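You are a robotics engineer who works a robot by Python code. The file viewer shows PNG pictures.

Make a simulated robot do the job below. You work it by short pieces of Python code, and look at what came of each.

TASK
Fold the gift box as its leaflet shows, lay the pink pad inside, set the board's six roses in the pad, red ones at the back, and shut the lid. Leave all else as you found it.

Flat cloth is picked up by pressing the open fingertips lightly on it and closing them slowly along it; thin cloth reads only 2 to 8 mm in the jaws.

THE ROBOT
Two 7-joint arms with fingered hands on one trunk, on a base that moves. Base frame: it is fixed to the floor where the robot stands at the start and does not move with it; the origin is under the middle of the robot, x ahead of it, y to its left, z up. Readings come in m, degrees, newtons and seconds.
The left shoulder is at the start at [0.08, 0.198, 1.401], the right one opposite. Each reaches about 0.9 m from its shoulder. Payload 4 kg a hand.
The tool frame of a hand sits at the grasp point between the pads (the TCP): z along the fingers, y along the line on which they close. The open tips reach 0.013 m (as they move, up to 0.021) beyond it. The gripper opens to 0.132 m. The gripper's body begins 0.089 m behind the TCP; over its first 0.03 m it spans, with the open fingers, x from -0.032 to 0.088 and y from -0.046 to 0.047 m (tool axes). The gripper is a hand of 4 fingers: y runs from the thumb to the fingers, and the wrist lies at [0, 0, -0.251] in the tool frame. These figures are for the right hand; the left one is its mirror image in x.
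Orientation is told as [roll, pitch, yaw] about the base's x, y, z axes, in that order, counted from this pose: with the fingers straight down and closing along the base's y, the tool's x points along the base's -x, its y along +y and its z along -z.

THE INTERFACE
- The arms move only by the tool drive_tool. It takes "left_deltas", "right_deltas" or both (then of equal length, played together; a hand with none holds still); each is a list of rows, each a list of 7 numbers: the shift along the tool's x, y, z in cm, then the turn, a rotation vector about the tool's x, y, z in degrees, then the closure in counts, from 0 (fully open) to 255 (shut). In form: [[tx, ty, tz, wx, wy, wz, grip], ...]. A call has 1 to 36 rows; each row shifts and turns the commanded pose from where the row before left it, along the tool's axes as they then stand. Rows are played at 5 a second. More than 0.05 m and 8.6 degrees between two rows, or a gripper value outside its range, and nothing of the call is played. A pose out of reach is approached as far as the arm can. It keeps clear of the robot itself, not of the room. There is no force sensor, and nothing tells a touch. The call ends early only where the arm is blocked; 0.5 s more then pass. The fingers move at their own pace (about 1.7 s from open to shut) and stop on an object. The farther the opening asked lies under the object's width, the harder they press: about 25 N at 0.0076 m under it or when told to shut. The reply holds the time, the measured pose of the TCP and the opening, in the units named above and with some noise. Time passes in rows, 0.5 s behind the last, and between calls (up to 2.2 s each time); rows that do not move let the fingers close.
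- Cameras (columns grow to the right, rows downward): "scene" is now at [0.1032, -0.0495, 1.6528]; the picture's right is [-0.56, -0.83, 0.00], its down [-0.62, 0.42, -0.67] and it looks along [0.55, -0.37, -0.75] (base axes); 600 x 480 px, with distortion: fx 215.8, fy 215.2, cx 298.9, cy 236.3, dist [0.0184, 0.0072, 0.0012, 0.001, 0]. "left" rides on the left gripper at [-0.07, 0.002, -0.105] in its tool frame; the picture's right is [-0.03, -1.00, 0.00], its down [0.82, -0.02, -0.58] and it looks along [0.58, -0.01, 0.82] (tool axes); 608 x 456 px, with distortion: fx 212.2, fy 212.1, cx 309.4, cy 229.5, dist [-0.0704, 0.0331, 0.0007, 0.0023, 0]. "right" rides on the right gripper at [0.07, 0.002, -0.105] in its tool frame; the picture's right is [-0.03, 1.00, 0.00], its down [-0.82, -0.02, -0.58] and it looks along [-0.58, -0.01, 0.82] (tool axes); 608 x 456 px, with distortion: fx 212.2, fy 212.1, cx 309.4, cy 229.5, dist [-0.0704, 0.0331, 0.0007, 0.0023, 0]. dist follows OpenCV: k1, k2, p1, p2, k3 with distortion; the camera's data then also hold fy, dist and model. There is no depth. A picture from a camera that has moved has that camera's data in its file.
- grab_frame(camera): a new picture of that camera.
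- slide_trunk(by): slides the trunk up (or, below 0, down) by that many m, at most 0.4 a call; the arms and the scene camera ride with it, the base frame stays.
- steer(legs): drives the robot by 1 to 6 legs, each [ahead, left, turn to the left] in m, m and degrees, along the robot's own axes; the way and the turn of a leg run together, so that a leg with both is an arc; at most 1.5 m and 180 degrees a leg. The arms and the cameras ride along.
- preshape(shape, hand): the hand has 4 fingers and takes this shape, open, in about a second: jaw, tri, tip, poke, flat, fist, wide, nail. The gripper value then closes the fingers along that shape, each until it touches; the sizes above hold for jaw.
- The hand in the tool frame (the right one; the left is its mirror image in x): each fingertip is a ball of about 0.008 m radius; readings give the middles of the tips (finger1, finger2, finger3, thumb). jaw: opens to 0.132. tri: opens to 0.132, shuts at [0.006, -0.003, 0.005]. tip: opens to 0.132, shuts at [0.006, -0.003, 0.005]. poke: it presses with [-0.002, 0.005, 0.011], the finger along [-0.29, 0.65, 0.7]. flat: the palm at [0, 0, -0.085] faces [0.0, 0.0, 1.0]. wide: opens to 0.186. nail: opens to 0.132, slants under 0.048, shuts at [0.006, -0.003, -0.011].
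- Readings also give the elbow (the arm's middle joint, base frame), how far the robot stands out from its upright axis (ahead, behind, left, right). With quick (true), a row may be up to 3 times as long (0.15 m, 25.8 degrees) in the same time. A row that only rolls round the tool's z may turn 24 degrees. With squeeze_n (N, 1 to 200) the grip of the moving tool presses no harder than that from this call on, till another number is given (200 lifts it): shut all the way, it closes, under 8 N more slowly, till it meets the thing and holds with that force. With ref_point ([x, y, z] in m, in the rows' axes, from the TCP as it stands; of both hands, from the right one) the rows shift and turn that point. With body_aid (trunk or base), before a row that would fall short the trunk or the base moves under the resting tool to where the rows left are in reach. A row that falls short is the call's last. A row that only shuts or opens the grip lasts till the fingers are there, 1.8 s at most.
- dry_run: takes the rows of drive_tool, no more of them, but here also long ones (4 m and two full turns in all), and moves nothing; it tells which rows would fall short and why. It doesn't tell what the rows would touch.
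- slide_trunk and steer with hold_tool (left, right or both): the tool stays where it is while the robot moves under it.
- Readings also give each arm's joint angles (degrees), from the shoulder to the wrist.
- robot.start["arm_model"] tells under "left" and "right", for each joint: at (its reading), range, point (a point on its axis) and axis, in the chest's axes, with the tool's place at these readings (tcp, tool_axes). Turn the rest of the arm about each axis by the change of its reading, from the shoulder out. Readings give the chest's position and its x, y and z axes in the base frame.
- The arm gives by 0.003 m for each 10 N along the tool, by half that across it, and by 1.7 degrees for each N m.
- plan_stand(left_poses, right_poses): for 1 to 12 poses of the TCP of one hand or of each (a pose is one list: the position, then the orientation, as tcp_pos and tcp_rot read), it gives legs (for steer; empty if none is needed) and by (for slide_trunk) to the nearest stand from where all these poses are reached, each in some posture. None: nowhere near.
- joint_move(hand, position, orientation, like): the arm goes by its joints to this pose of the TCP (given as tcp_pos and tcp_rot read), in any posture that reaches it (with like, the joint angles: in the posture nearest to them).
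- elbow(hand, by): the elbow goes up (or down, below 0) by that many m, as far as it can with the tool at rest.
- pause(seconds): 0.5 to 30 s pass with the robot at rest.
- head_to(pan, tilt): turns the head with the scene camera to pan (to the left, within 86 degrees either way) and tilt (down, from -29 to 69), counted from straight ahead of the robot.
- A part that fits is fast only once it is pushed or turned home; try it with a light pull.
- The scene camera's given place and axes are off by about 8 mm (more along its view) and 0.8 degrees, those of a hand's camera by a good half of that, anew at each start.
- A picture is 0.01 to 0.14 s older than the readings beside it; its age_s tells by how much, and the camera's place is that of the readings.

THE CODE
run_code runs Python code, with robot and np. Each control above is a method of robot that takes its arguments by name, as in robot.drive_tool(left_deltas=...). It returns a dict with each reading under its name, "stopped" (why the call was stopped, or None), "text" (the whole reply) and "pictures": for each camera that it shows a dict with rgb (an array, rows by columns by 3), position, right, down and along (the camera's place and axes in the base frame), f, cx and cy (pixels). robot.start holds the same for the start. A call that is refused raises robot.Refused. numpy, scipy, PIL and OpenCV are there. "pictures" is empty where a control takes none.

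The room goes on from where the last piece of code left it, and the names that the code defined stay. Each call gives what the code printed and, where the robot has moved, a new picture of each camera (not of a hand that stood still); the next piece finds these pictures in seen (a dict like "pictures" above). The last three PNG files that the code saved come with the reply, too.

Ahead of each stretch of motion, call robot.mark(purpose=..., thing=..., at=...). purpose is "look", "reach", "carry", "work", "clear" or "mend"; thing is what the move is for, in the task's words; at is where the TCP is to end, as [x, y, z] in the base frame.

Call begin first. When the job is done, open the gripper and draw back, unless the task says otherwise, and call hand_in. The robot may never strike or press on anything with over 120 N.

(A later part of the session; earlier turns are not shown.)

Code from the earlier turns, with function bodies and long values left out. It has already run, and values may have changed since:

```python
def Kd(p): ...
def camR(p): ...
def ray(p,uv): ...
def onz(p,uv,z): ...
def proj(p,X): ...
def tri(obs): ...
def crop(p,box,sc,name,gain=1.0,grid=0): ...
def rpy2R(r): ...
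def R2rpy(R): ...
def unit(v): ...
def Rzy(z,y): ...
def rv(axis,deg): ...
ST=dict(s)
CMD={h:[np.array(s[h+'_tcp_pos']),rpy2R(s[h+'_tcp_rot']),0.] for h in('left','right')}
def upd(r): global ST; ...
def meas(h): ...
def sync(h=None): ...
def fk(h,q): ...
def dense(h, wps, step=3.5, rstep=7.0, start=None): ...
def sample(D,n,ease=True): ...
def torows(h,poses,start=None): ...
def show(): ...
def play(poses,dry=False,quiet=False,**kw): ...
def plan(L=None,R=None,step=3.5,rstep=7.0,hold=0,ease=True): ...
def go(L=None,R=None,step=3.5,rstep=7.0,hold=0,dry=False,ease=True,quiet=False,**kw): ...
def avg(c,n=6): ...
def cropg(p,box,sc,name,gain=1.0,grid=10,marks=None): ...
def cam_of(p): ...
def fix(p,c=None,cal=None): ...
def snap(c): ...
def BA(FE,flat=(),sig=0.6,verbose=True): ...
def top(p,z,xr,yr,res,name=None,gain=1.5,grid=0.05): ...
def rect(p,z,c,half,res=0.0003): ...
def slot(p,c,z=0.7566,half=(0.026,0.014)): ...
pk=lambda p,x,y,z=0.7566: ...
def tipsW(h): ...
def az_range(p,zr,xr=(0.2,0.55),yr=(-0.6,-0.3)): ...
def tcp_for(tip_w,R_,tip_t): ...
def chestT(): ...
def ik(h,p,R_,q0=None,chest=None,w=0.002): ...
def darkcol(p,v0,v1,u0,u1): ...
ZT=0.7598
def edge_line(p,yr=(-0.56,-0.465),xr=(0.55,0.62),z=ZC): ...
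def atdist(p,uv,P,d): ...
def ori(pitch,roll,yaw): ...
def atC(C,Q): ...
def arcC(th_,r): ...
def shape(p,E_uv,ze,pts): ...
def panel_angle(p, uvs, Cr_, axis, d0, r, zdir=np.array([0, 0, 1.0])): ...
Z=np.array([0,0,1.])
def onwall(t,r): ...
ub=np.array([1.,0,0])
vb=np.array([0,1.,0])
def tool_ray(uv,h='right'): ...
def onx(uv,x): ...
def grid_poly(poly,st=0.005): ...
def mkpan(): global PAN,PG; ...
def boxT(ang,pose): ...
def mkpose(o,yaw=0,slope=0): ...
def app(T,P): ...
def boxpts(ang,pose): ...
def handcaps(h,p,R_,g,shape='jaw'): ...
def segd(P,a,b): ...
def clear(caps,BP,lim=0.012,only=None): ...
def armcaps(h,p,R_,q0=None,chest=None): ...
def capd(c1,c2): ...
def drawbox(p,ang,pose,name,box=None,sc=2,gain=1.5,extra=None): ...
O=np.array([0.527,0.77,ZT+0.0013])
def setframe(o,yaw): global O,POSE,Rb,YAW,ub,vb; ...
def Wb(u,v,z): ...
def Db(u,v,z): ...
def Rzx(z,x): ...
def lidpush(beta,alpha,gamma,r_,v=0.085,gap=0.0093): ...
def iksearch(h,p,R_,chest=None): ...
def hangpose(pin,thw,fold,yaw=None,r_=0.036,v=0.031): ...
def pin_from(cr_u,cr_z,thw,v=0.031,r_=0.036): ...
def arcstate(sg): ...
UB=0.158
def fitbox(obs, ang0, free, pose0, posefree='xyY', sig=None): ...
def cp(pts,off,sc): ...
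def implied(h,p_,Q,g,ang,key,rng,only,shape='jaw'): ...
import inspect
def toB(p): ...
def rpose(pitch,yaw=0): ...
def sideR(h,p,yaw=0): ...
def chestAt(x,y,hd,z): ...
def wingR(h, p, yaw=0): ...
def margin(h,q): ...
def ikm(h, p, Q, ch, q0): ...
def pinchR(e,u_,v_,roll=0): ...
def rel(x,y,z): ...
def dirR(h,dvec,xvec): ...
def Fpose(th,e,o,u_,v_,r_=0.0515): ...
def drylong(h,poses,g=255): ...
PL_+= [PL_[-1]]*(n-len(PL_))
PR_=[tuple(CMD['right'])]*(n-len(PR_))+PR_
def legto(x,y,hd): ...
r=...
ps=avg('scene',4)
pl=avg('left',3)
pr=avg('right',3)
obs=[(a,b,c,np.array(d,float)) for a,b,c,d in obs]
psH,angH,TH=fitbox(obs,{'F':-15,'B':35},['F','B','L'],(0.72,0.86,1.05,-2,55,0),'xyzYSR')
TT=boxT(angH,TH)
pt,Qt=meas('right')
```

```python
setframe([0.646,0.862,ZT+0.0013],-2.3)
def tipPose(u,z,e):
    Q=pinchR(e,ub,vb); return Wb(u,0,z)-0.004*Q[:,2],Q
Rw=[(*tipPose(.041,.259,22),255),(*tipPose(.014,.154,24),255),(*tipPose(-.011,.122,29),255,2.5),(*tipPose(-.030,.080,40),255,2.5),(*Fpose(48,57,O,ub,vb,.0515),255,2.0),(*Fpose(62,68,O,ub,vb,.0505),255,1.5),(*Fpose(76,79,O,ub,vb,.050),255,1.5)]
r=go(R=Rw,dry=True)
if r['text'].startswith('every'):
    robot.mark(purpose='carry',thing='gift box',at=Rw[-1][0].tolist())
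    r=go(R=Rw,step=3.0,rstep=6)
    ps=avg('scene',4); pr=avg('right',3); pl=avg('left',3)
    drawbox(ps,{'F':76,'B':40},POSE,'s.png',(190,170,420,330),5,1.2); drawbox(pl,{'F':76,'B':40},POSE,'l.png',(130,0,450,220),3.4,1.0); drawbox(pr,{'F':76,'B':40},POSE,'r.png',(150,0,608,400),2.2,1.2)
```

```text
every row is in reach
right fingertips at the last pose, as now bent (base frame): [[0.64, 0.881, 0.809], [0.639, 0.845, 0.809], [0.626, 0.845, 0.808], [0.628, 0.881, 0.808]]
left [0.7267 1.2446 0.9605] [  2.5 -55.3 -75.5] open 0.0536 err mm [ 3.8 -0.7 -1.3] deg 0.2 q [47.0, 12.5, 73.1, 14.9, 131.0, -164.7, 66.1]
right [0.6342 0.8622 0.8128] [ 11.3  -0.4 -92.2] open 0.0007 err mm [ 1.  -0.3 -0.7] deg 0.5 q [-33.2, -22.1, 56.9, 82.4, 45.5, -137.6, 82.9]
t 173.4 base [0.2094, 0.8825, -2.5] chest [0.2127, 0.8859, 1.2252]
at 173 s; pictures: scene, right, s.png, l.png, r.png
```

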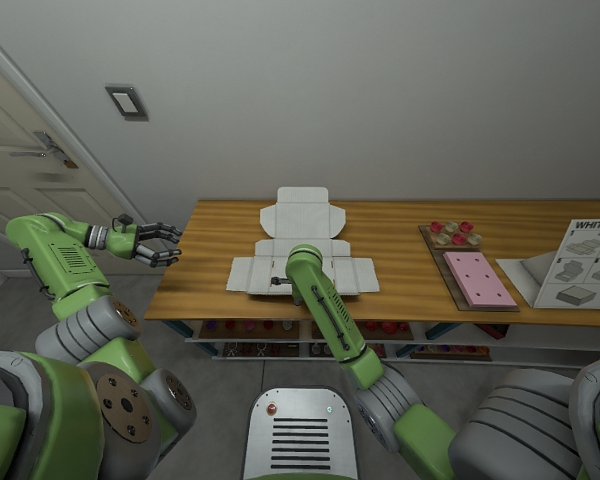

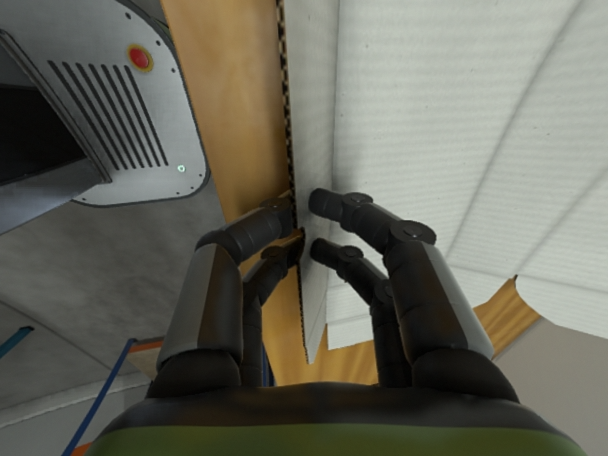

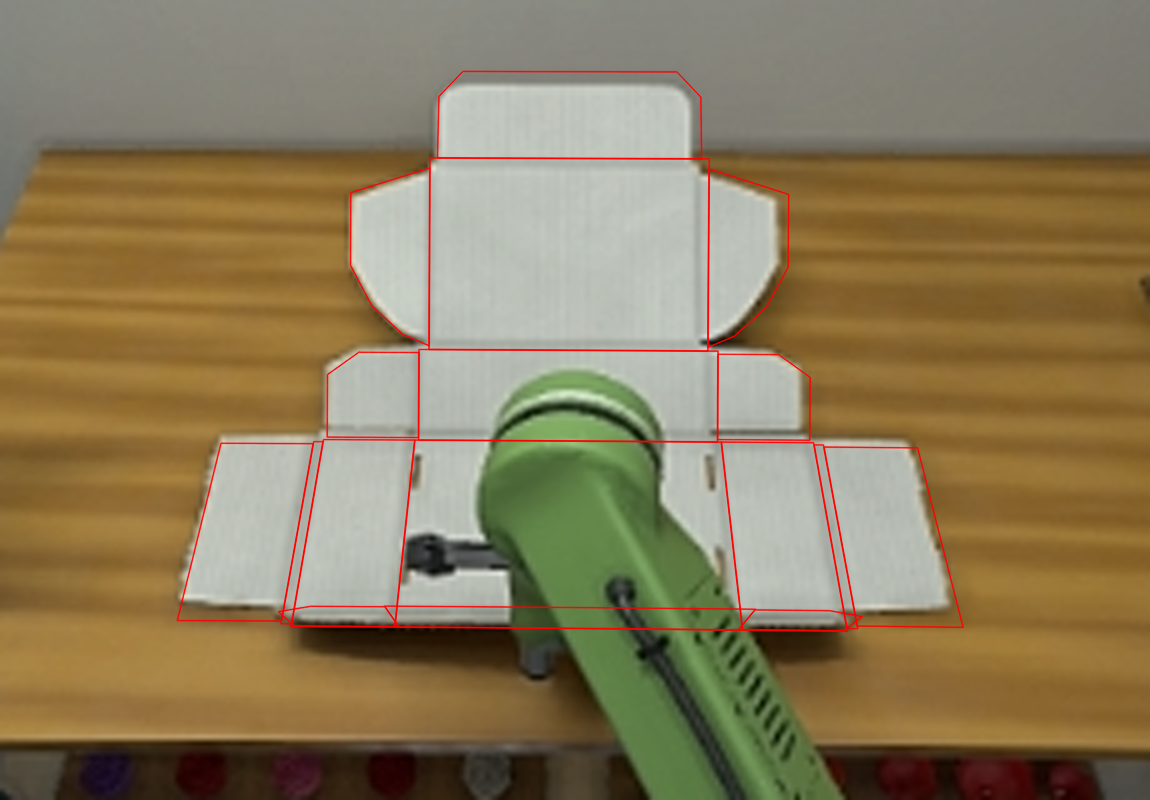

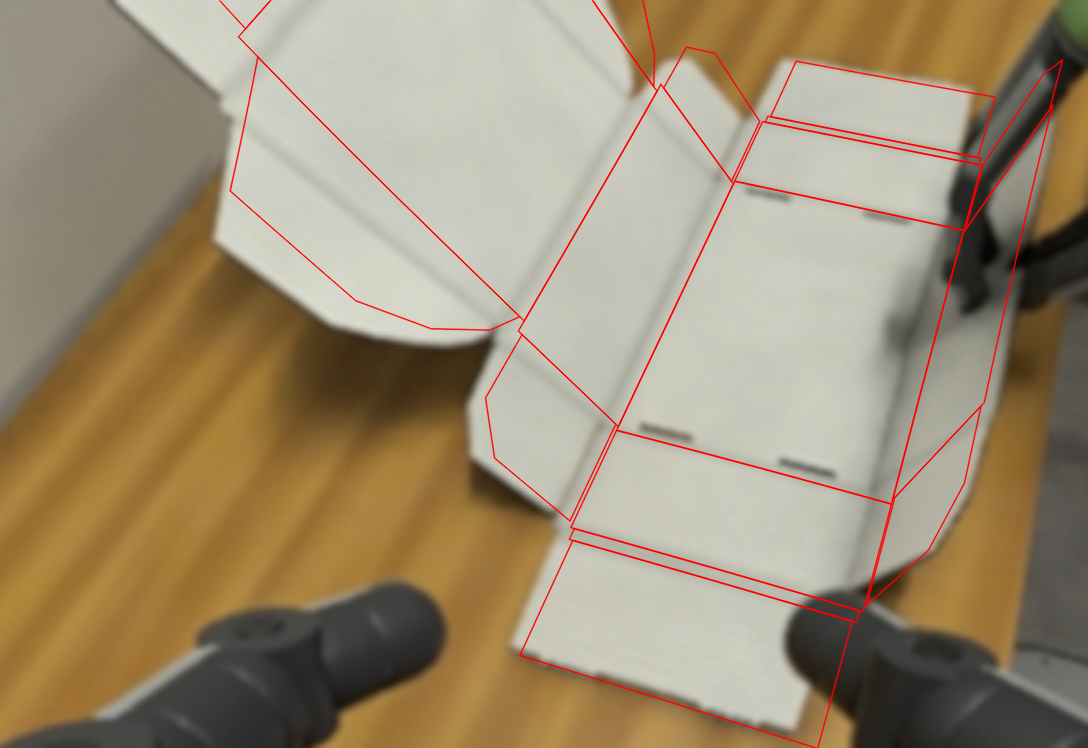

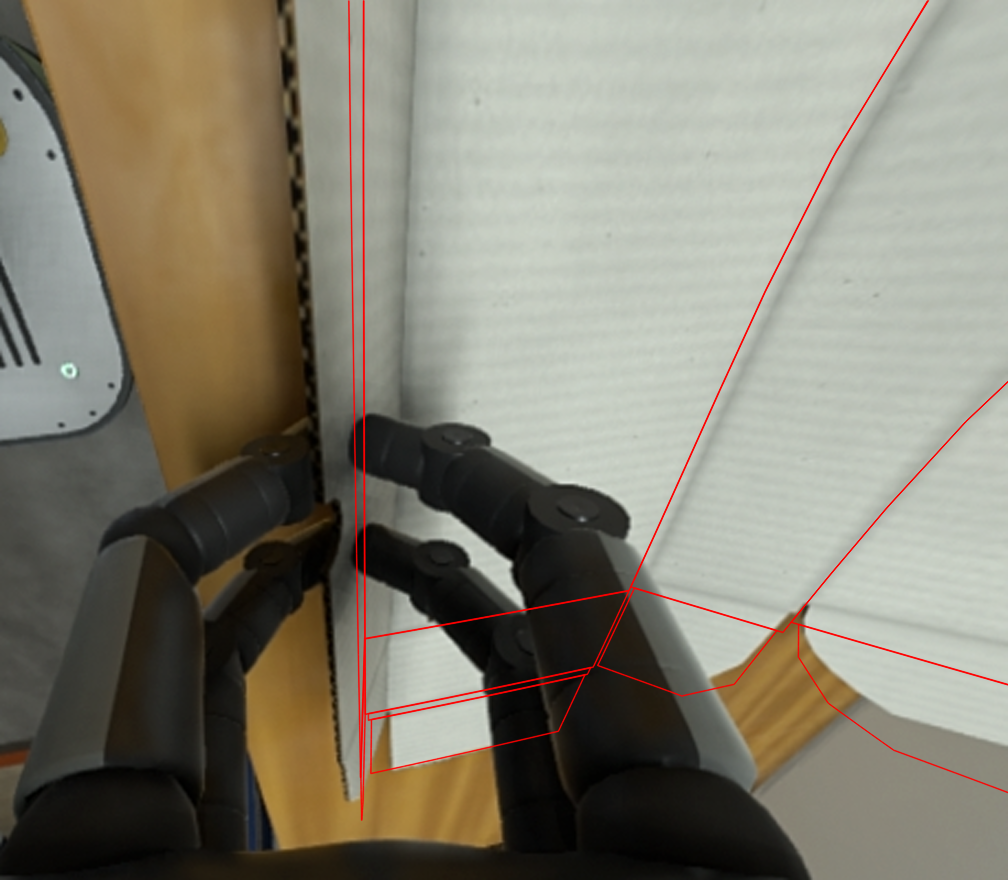

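```python
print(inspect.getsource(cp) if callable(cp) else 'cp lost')
def px(X,Y,off,sc): return np.array([off[0]+X/sc-.5,off[1]+Y/sc-.5])
Lp=lambda X,Y:px(X,Y,(130,0),3.4); Rp=lambda X,Y:px(X,Y,(150,0),2.2); Sp=lambda X,Y:px(X,Y,(190,170),5)
obsL=[(pl,'Il',(.154,.276),Lp(511,645)),(pl,'Il',(.004,.276),Lp(793,729)),(pl,'Ir',(.154,-.276),Lp(783,58)),(pl,'Ir',(.004,-.276),Lp(973,90)),(pl,'base',(.12,.116),Lp(666,433)),(pl,'base',(.038,.116),Lp(807,468)),(pl,'base',(.12,-.116),Lp(767,194)),(pl,'base',(.038,-.116),Lp(886,217)),(pl,'Dl',(.3555,.174),Lp(214,240)),(pl,'EBl',(.21,.192),Lp(470,458)),(pl,'B',(.2305,.113),Lp(497,333))]
obsR=[(pr,'F',(-.072,.012),Rp(337,503)),(pr,'F',(-.072,-.012),Rp(333,575)),(pr,'Ir',(.004,-.276),Rp(391,769)),(pr,'EFr',(-.052,-.192),Rp(358,800)),(pr,'B',(.2305,-.113),Rp(806,606)),(pr,'base',(.158,-.122),Rp(657,570))]
obsS=[(ps,'Il',(.154,.276),Sp(221,436)),(ps,'Il',(.004,.276),Sp(180,602)),(ps,'Ir',(.154,-.276),Sp(908,441)),(ps,'Ir',(.004,-.276),Sp(950,607)),(ps,'Dl',(.3555,.174),Sp(351,196)),(ps,'Dr',(.3555,-.174),Sp(777,200))]
for ob in(obsL+obsR+obsS,obsL,obsR+obsS):
    a_=fitbox(ob,{'F':57,'B':38},['F','B','L'],(0.655,0.862,0.763,-2.3,0,0),'xyzYS')
psH,angH,TH=fitbox(obsL+obsR+obsS,{'F':57,'B':38},['F','B','L'],(0.655,0.862,0.763,-2.3,0,0),'xyzYS')
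pt,Qt=meas('right'); print('tip in F frame',(np.linalg.inv(boxT(angH,TH)['F'])@np.r_[pt+Qt[:,2]*.004,1]).round(4), ST['right_fingertips'])
```

```text
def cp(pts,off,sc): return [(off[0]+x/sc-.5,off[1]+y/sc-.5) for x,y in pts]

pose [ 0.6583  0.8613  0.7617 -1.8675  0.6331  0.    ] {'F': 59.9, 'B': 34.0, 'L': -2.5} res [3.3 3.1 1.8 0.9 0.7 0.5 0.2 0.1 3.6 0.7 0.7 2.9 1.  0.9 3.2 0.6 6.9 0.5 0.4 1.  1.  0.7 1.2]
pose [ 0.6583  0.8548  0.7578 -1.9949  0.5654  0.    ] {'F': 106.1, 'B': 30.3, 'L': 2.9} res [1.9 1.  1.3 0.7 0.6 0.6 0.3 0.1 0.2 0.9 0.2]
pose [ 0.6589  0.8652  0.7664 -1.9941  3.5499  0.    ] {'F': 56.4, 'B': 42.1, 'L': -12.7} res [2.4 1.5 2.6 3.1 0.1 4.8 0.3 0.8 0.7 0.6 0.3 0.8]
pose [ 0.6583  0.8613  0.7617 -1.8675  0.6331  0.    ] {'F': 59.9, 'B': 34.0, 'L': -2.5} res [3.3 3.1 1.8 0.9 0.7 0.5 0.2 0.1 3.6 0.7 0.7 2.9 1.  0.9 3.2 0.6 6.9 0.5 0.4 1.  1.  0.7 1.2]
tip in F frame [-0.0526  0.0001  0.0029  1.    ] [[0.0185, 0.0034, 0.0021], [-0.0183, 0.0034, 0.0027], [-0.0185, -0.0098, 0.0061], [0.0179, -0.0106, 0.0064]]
at 173 s; pictures: none, as the robot has not moved
```

```python
setframe([0.6585,0.862,ZT+0.0013],-2.0)
Rw=[(*Fpose(th,e,O,ub,vb,r_),255,1.0) for th,e,r_ in[(72,89,.0505),(83,101,.049),(94,111,.048),(105,114,.0475),(116,115,.0475),(127,116,.0475),(136,117,.0475)]]
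for w,th in zip(Rw,(72,83,94,105,116,127,136)): print(clear(handcaps('right',*w[:3]),boxpts({'F':th,'B':34},POSE),0.012,only=['base','B','L','T']),end=' ')
r=go(R=Rw,dry=True)
if r['text'].startswith('every'):
    robot.mark(purpose='work',thing='front wall of the gift box',at=Rw[-1][0].tolist())
    r=go(R=Rw,rstep=6); print(ST['right_fingertips'])
    ps=avg('scene',3); pr=avg('right',2); pl=avg('left',2)
    drawbox(pl,{'F':136,'B':34},POSE,'l.png',(130,0,450,220),3.4,1.0); drawbox(pr,{'F':136,'B':34},POSE,'r.png',(100,0,608,400),2.2,1.2)
```

```text
{} {} {} {} {} {} {} every row is in reach
right fingertips at the last pose, as now bent (base frame): [[0.697, 0.879, 0.794], [0.696, 0.843, 0.793], [0.683, 0.843, 0.796], [0.684, 0.879, 0.796]]
left [0.7264 1.2448 0.9605] [  2.5 -55.3 -75.5] open 0.0536 err mm [ 3.5 -0.5 -1.3] deg 0.2 q [47.0, 12.2, 72.0, 16.5, 131.6, -165.2, 66.7]
right [0.6968 0.8613 0.8023] [-27.8  -0.2 -91.7] open 0.0033 err mm [2.3 0.6 4.6] deg 0.9 q [-20.1, 28.6, 45.7, 13.7, 72.5, -151.1, 84.3]
t 175.9 base [0.2094, 0.8825, -2.5] chest [0.2129, 0.8866, 1.2294]
[[0.0185, 0.0041, 0.0037], [-0.0179, 0.0041, 0.0039], [-0.0182, -0.0071, 0.004], [0.0184, -0.0084, 0.0038]]
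at 176 s; pictures: scene, right, l.png, r.png
```

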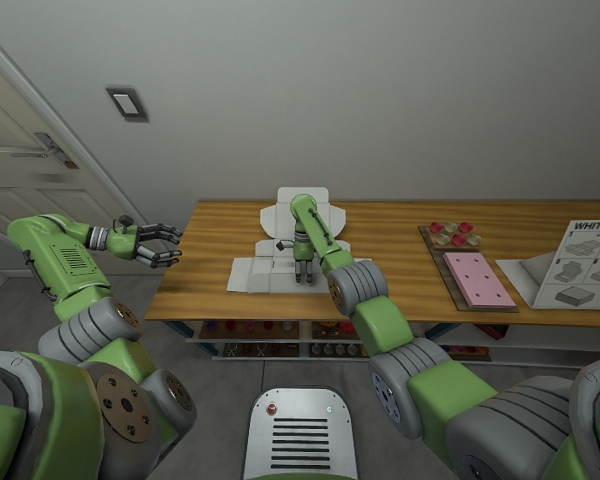

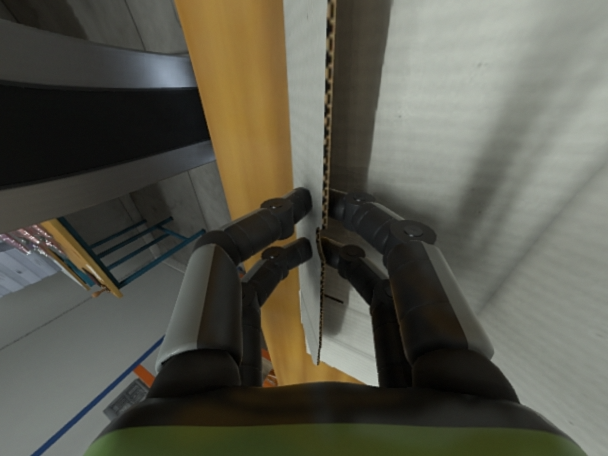

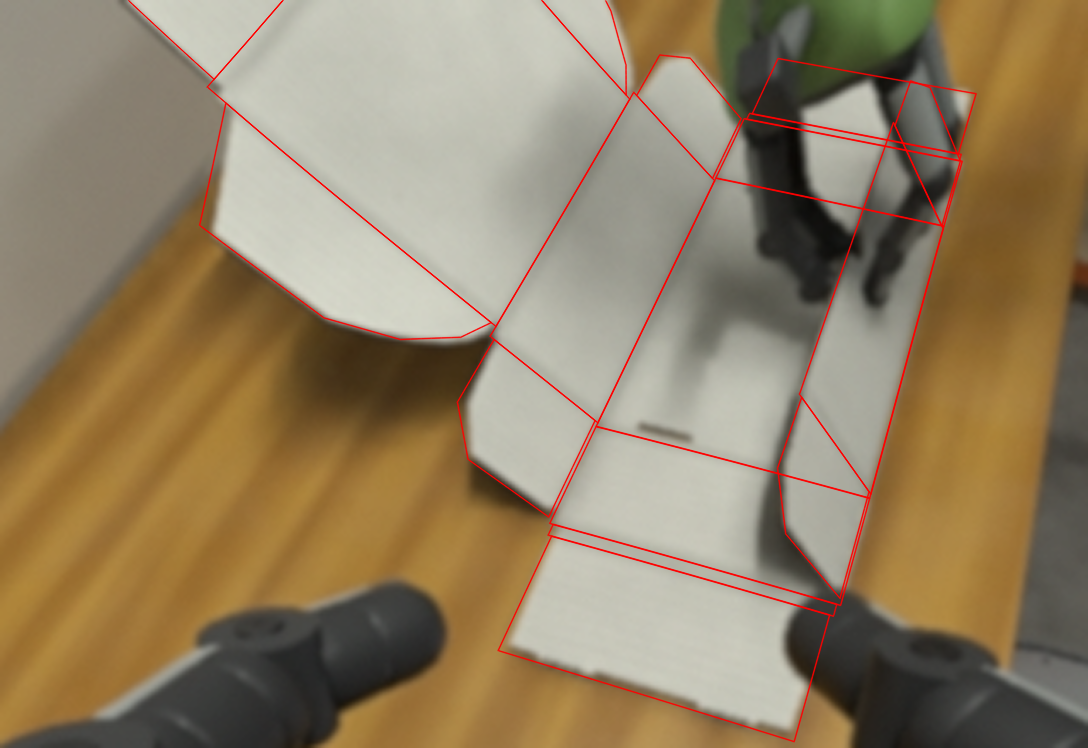

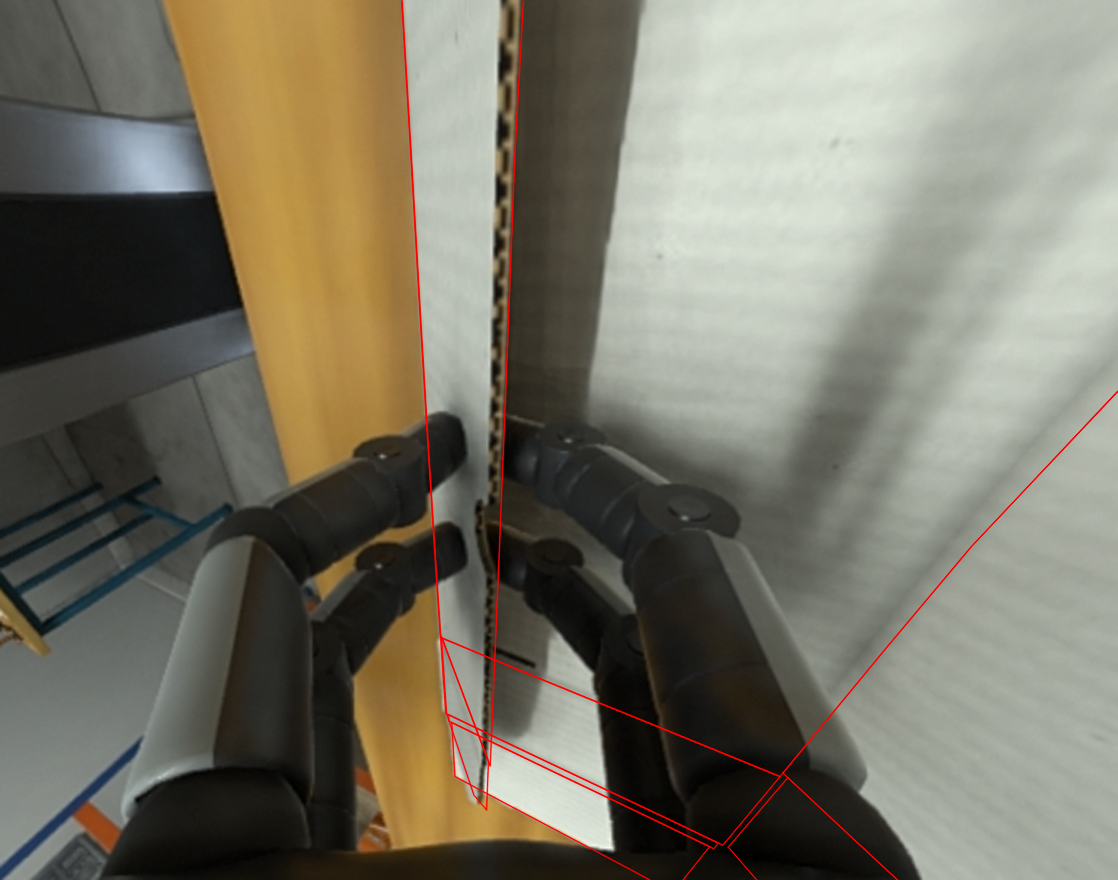

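```python
def lidpinch(beta,alpha,tilt,r_,v=0.108,lead=0,back=0):
    b=np.radians(beta); er=np.cos(b)*ub+np.sin(b)*Z; b2=np.radians(beta+lead); e2=np.cos(b2)*ub+np.sin(b2)*Z; n=-np.sin(b2)*ub+np.cos(b2)*Z
    a=np.radians(alpha); t_=np.radians(tilt); d0=-np.cos(t_)*vb+np.sin(t_)*e2; x0=-(np.cos(t_)*e2+np.sin(t_)*vb)
    Q=Rzx(np.cos(a)*d0-np.sin(a)*n,x0); tip=Wb(UB,v,0)+er*r_-back*d0
    return tip-0.004*Q[:,2],Q
seqB=[(32,15,12,.135,.108,0,.085,185),(32,15,12,.135,.108,0,0,185),(60,12,6,.134,.108,2,0,255),(90,8,0,.133,.108,4,0,255),(120,4,0,.133,.108,4,0,255),(140,0,0,.133,.108,4,0,255)]
for dz in(-0.07,-0.11,-0.14):
    c_,cR_=chestT(); ch=(c_+Z*dz,cR_); print('chest',ch[0].round(3))
    q_=np.array([20,20,50,15,130,-150,90.])
    for s in seqB:
        p,Q=lidpinch(*s[:7]); q_,e=ikm('left',p,Q,ch,q_); print('  L',s[0],q_.round(0),round(e,1), clear(handcaps('left',p,Q,s[7]),boxpts({'F':88,'B':s[0]},POSE),0.008) if dz==-0.11 else '')
    p,Q=Fpose(86,68,O,ub,vb,.0485); q_,e=ikm('right',p,Q,ch,np.array([-33,-22,57,82,45,-137,83.])); _,_,_,ac=armcaps('right',p,Q,q_,ch)
    print('  R',q_.round(0),round(e,1),'elbow',ac[0][1].round(3),[ (B_,clear(handcaps('right',p,Q,255)+ac,boxpts({'F':86,'B':B_,'L':3},POSE),0.02,only=['B','L','T','Dl','Dr'])) for B_ in(130,135,140)])
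```

```text
chest [0.213 0.887 1.159]
  L 32 [  23.   63.  -12.   19.  117. -108.   72.] 10.0 
  L 32 [  14.   62.  -11.   19.  116. -101.   70.] 2.2 
  L 60 [  16.   42.   -1.   45.  126. -113.   62.] 0.0 
  L 90 [  18.   28.    8.   60.  134. -123.   45.] 0.0 
  L 120 [  19.    3.   54.   27.  141. -135.   11.] 0.0 
  L 140 [  20.   -1.   57.   26.  142. -142.   -7.] 0.0 
  R [ -35.  -23.   60.   90.   40. -138.   82.] 0.0 elbow [0.337 0.721 0.892] [(130, {'L': (8.9, 'body'), 'T': (-5.8, 'neck')}), (135, {'L': (-7.4, 'palm'), 'T': (-29.4, 'neck')}), (140, {'L': (-11.1, '+f1'), 'T': (-33.5, 'body')})]
chest [0.213 0.887 1.119]
  L 32 [  23.   64.  -11.   19.  119. -112.   78.] 0.8 {}
  L 32 [  14.   50.   -1.   35.  116. -103.   85.] 0.0 {}
  L 60 [  16.   39.    5.   51.  127. -113.   70.] 0.0 {'L': (-2.1, '+t3'), 'Dl': (-1.8, '-f3')}
  L 90 [  18.   26.   13.   64.  135. -123.   52.] 0.0 {'L': (-2.4, '-f3'), 'Dl': (-1.9, '-f3')}
  L 120 [  19.    0.   62.   28.  142. -134.   16.] 0.0 {'L': (-2.3, '-f3'), 'Dl': (-1.7, '-f3')}
  L 140 [  20.   -5.   66.   26.  145. -143.   -2.] 0.0 {'L': (-2.2, '-f3'), 'Dl': (-1.5, '+t3')}
  R [ -35.  -27.   73.   83.   43. -143.   85.] 0.0 elbow [0.342 0.725 0.88 ] [(130, {'L': (8.9, 'body'), 'T': (-5.8, 'neck')}), (135, {'L': (-7.4, 'palm'), 'T': (-29.4, 'neck')}), (140, {'L': (-11.1, '+f1'), 'T': (-33.5, 'body')})]
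chest [0.213 0.887 1.089]
  L 32 [  23.   52.    5.   27.  121. -115.   90.] 0.0 
  L 32 [  14.   45.    8.   38.  116. -104.   92.] 0.0 
  L 60 [  16.   35.   13.   50.  127. -113.   74.] 0.0 
  L 90 [  18.   24.   20.   62.  136. -123.   55.] 0.0 
  L 120 [  19.   -1.   68.   27.  143. -134.   20.] 0.0 
  L 140 [  20.   -7.   71.   27.  146. -143.    2.] 0.0 
  R [ -35.  -27.   80.   80.   48. -149.   89.] 0.0 elbow [0.35  0.73  0.868] [(130, {'L': (8.9, 'body'), 'T': (-5.8, 'neck')}), (135, {'L': (-7.4, 'palm'), 'T': (-29.4, 'neck')}), (140, {'L': (-11.1, '+f1'), 'T': (-33.5, 'body')})]
at 176 s; pictures: none, as the robot has not moved
```

```python
p,Q=Fpose(72,54,O,ub,vb,.049); print([(B_,clear(handcaps('right',p,Q,255),boxpts({'F':72,'B':B_,'L':3},POSE),0.03,only=['B','L','T','Dl','Dr'])) for B_ in(135,140)])
pL,QL=lidpinch(32,15,12,.135,.108,0,.095)
Lw=[(pL+Z*0.115-ub*0.025,QL,185)]
Rw=[(*Fpose(th,e,O,ub,vb,r_),255,1.0) for th,e,r_ in[(125,112,.048),(112,102,.0485),(98,88,.049),(85,71,.049),(73,55,.049)]]
PL_=plan(Lw,None,step=3,rstep=7)['left']; PR_=[tuple(CMD['right'])]*4+plan(None,Rw,rstep=7)['right']; print(len(PL_),len(PR_))
n=max(len(PL_),len(PR_)); PL_=plan(Lw,None,step=3*len(PL_)/n,rstep=7*len(PL_)/n)['left'][:n]; PL_+=[PL_[-1]]*(n-len(PL_)); PR_+=[PR_[-1]]*(n-len(PR_))
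r=play({'left':PL_,'right':PR_},dry=True)
if r['text'].startswith('every'):
    robot.mark(purpose='reach',thing='lid and back wall of the gift box',at=pL.tolist())
    r=play({'left':PL_,'right':PR_}); print(ST['right_fingertips'])
    if not r['stopped']:
        r=upd(robot.slide_trunk(by=-0.11,hold_tool='right')); print(r['stopped']); sync('left'); show()
    ps=avg('scene',3); pr=avg('right',2); pl=avg('left',2)
    drawbox(pl,{'F':73,'B':34,'L':-2},POSE,'l.png',(0,0,608,400),2,1.0); drawbox(pr,{'F':73,'B':34,'L':-2},POSE,'r.png',(100,0,608,400),2.2,1.2)
```

```text
[(135, {'L': (23.6, '-f1'), 'T': (11.7, 'body')}), (140, {'L': (4.0, '-f1'), 'T': (-13.6, 'body')})]
11 15
every row is in reach
left fingertips at the last pose, as now bent (base frame): [[0.93, 1.065, 0.915], [0.9, 1.058, 0.896], [0.867, 1.042, 0.956], [0.897, 1.048, 0.974]]
right fingertips at the last pose, as now bent (base frame): [[0.649, 0.881, 0.81], [0.647, 0.845, 0.81], [0.638, 0.845, 0.803], [0.639, 0.882, 0.803]]
left [0.8978 1.059  0.9358] [-82.5 -31.1  12.1] open 0.0367 err mm [ 2.8  0.4 -1.8] deg 0.1 q [24.5, 42.7, 24.3, 10.4, 121.2, -116.5, 84.2]
right [0.6403 0.8624 0.8101] [ 34.6  -0.2 -92.1] open 0.0032 err mm [-1.6 -0.2 -1.1] deg 0.5 q [-42.7, -43.5, 65.3, 86.1, 6.8, -98.1, 70.6]
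t 179.3 base [0.2094, 0.8825, -2.5] chest [0.2135, 0.886, 1.2226]
[[0.0185, 0.0041, 0.0037], [-0.0179, 0.0041, 0.0039], [-0.0182, -0.0071, 0.004], [0.0184, -0.0084, 0.0038]]
None
left [0.8968 1.0568 0.8253] [-82.5 -31.2  12. ] open 0.0367 err mm [0. 0. 0.] deg 0.0 q [24.6, 44.0, 19.3, 14.0, 121.2, -116.5, 84.0]
right [0.6403 0.8623 0.81  ] [ 34.6  -0.3 -92. ] open 0.0029 err mm [-1.6 -0.3 -1.2] deg 0.5 q [-42.8, -42.5, 75.5, 91.1, 17.3, -119.0, 74.6]
t 181.9 base [0.2093, 0.8825, -2.5] chest [0.2129, 0.8853, 1.1218]
at 182 s; pictures: scene, right, left, l.png, r.png
```

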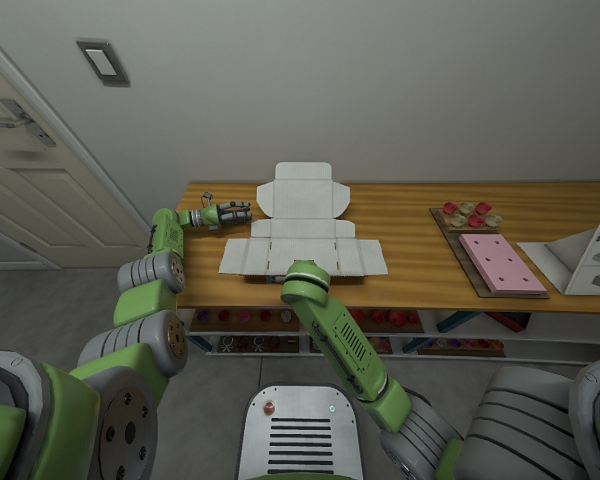

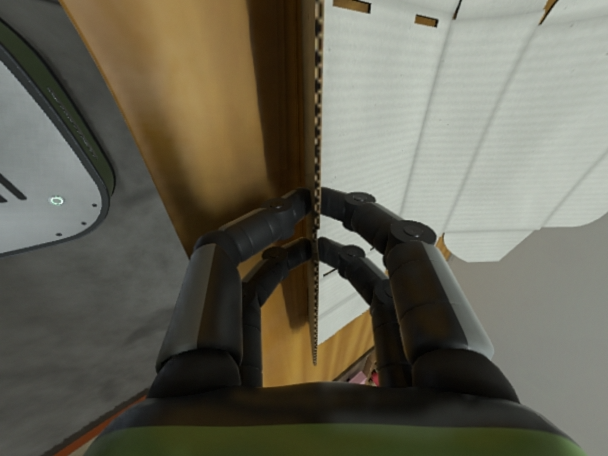

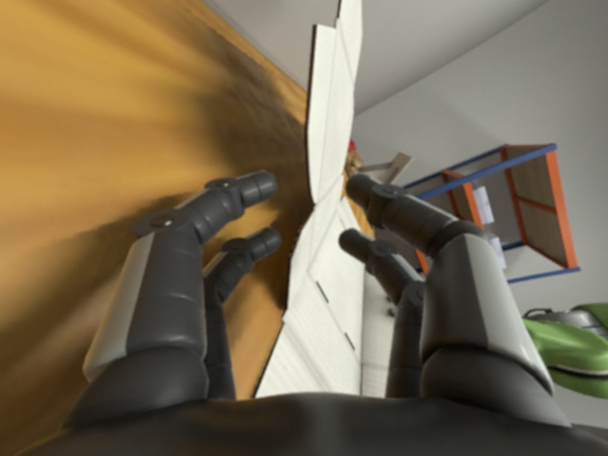

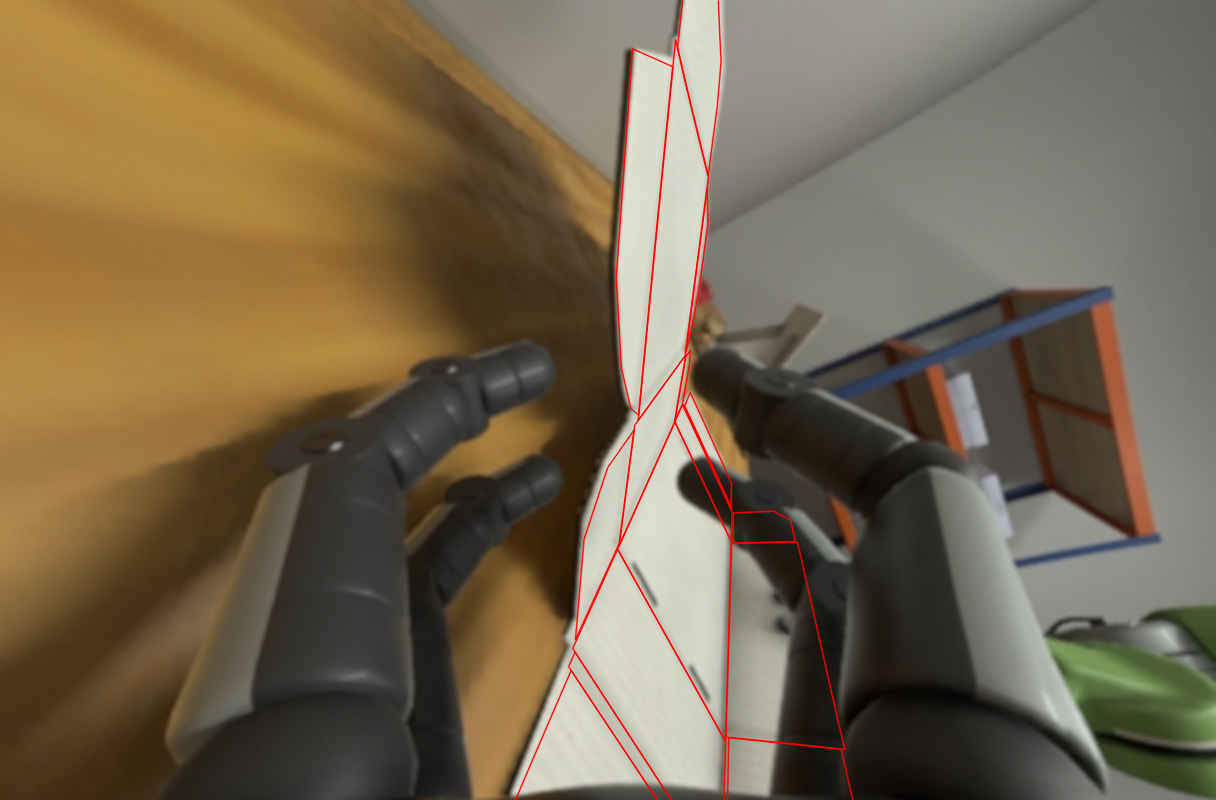

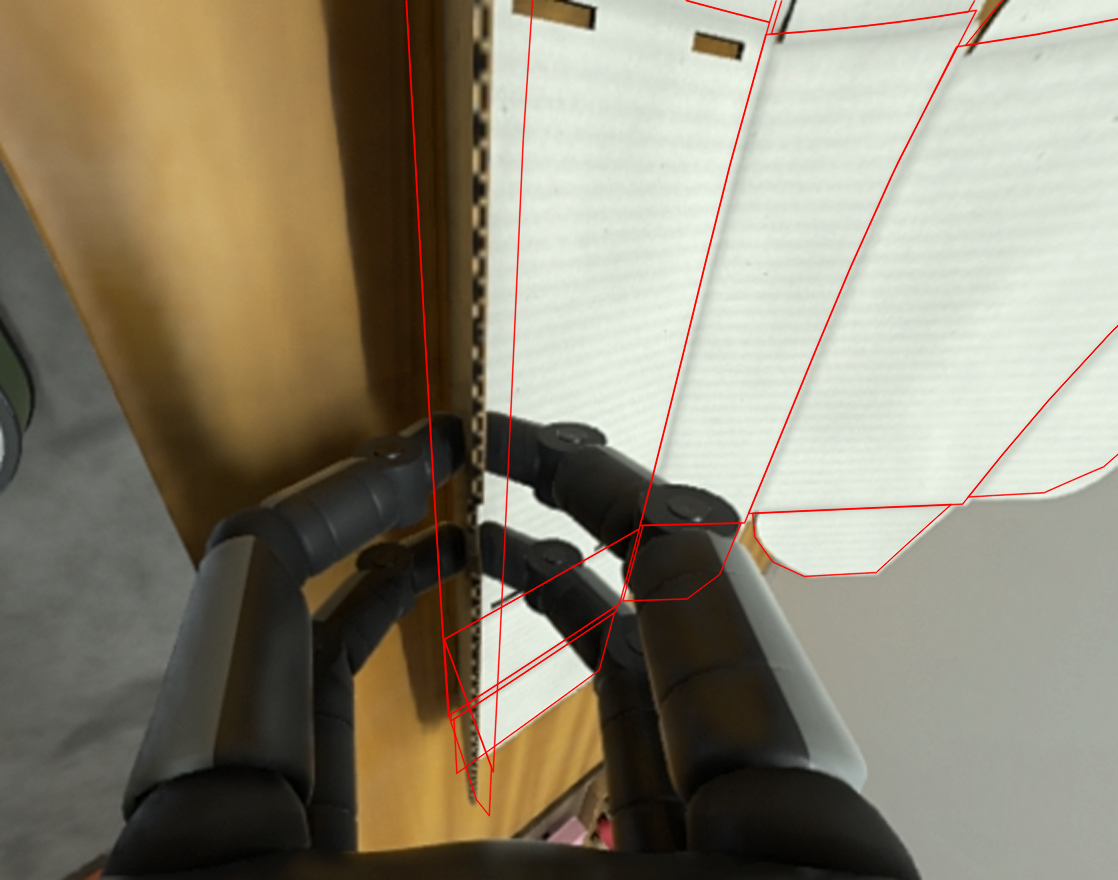

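```python
pr=avg('right',6); pl=avg('left',6); ps=avg('scene',6)
cropg(pr,(230,0,470,260),4,'r.png',2.0,grid=20); cropg(pl,(240,160,440,410),4,'l.png',1.0,grid=20); cropg(ps,(210,150,400,300),6,'s.png',1.3)
r=robot.grab_frame(camera='right'); print({k:v for k,v in r.items() if k!='pictures'})
```

```text
{'stopped': None, 'text': 'taken', 'taken': ''}
at 182 s; pictures: r.png, l.png, s.png
```

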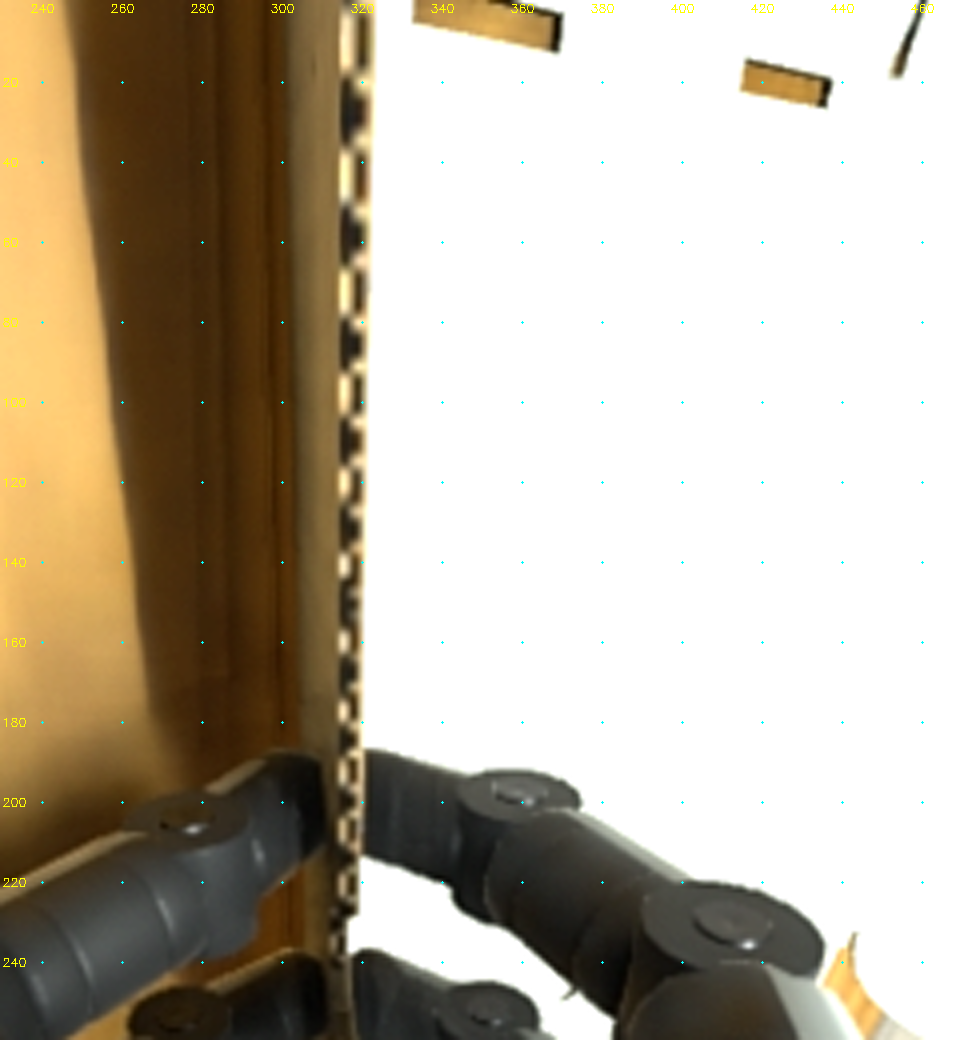

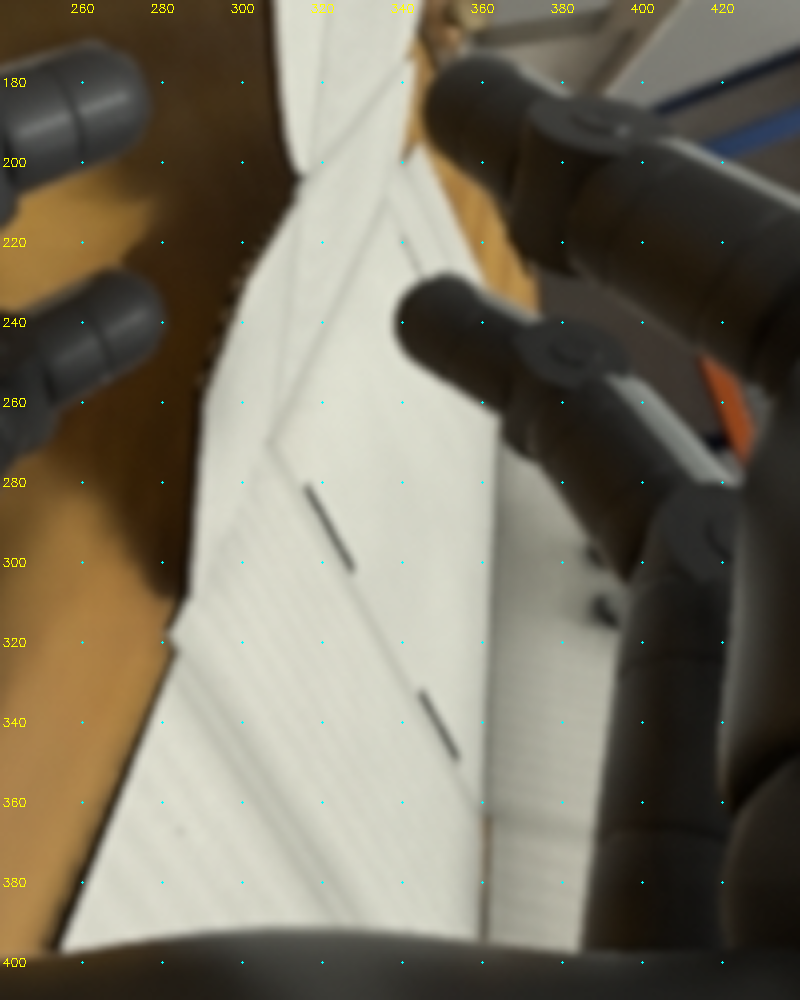

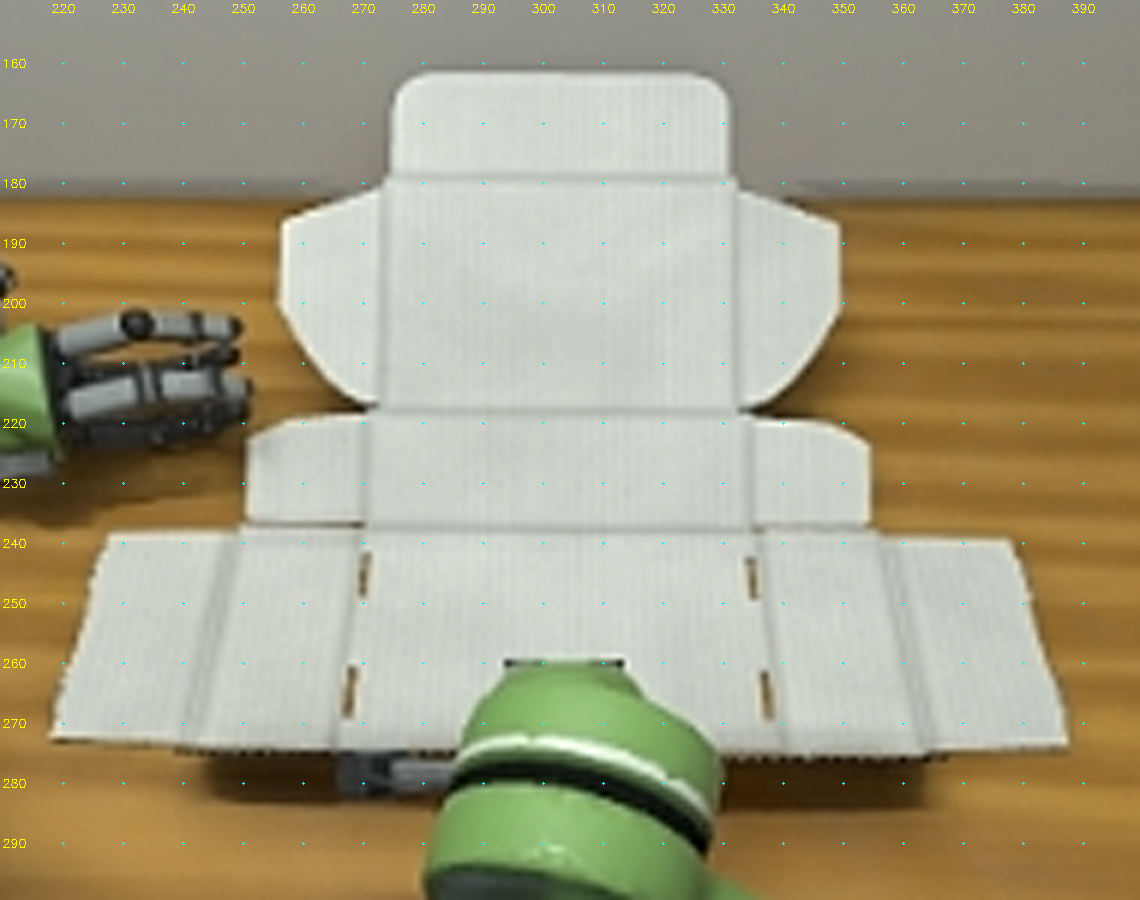

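```python
obsL=[(pl,'base',(.158,.122),(307,270)),(pl,'base',(0,.122),(361,363)),(pl,'base',(.12,.116),(322,291.5)),(pl,'base',(.038,.116),(349.5,341)),(pl,'base',(.158,-.122),(336.5,208)),(pl,'B',(.2305,.113),(315.5,204)),(pl,'Dl',(.3555,.174),(316,25)),(pl,'Sl',(.158,.197),(281.5,319))]
obsR=[(pr,'base',(.038,.116),(351.5,5)),(pr,'base',(.12,.116),(426,20)),(pr,'F',(-.072,.012,0),(317,228)),(pr,'F',(-.072,-.012,0),(316,262)),(pr,'EFr',(-.07,-.167,0),(315,363)),(pr,'B',(.2305,-.113),(443,233)),(pr,'base',(.158,.122),(453.5,18.5))]
obsS=[(ps,'Il',(.154,.276),(227.7,238.3)),(ps,'Il',(.004,.276),(218,272.3)),(ps,'Ir',(.154,-.276),(377.7,239.4)),(ps,'Ir',(.004,-.276),(387.3,273.7)),(ps,'Dl',(.3555,.174),(256.7,186.3)),(ps,'Dr',(.3555,-.174),(349.5,187)),(ps,'base',(.12,.116),(270.1,245.3)),(ps,'base',(.038,.116),(267.9,264.8)),(ps,'base',(.12,-.116),(334.8,245.8)),(ps,'base',(.038,-.116),(337.3,265.3))]
ob=[(a,b,c,np.array(d,float)) for a,b,c,d in obsL+obsR+obsS]
psH,angH,TH=fitbox(ob,{'F':60,'B':34},['F','B','L'],(0.66,0.862,0.763,-2,0,0),'xyzYS')
a_=fitbox(ob[8:15],{'F':60,'B':34},['F'],(0.66,0.862,0.763,-2,0,0),'xyzS')
pt,Qt=meas('right'); print('tip in F frame',(np.linalg.inv(boxT(angH,TH)['F'])@np.r_[pt+Qt[:,2]*.004,1]).round(4), ST['right_fingertips'], pt+Qt[:,2]*.004)
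```

```text
pose [ 0.6652  0.8594  0.7592 -1.9447 -0.5101  0.    ] {'F': 64.6, 'B': 33.2, 'L': -0.6} res [ 2.2  2.   0.2  0.7  1.   0.2 12.2  1.8  4.5  1.9  1.   0.4  4.9  2.1  4.2  0.1  1.3  1.   1.8  0.6  1.1  0.4  0.5  0.8  0.9]
pose [ 0.6686  0.8591  0.7596 -2.     -0.1799  0.    ] {'F': 61.7} res [0.4 1.1 0.6 1.  3.8 1.2 2.9]
tip in F frame [-0.0526  0.002   0.0004  1.    ] [[0.018, 0.0054, 0.004], [-0.0179, 0.0041, 0.0039], [-0.0182, -0.0071, 0.004], [0.0184, -0.0084, 0.0038]] [0.6426 0.8622 0.8067]
at 182 s; pictures: none, as the robot has not moved
```

```python
setframe([0.6665,0.860,ZT+0.0013],-2.0)
dL=np.array([-0.002,0,0.0015])
def LP(*a,**k):
    p,Q=lidpinch(*a,**k); return p+dL,Q
Lw=[(*LP(32.5,15,12,.13,.108,0,.075),185),(*LP(32.5,15,12,.13,.108,0,0),185,2.0)]
r=go(L=Lw,dry=True)
if r['text'].startswith('every'):
    robot.mark(purpose='reach',thing='lid and back wall of the gift box',at=Lw[-1][0].tolist())
    r=go(L=Lw,step=2.5)
    pl=avg('left',2); drawbox(pl,{'F':62,'B':33,'L':-1},POSE,'l.png',(0,0,608,400),2,1.0)
```

```text
every row is in reach
left fingertips at the last pose, as now bent (base frame): [[0.964, 0.968, 0.82], [0.934, 0.962, 0.801], [0.909, 0.95, 0.845], [0.939, 0.956, 0.864]]
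left [0.9347 0.9629 0.8326] [-82.1 -31.6  11.9] open 0.0367 err mm [ 0.1  0.5 -0.3] deg 0.4 q [14.4, 45.8, 11.9, 25.3, 116.1, -103.4, 83.8]
right [0.6402 0.8622 0.8097] [ 34.7  -0.2 -92. ] open 0.0029 err mm [-1.7 -0.4 -1.5] deg 0.4 q [-42.8, -42.6, 76.9, 90.9, 18.1, -120.6, 75.0]
t 183.8 base [0.2094, 0.8825, -2.5] chest [0.2124, 0.8857, 1.1133]
at 184 s; pictures: scene, left, l.png
```

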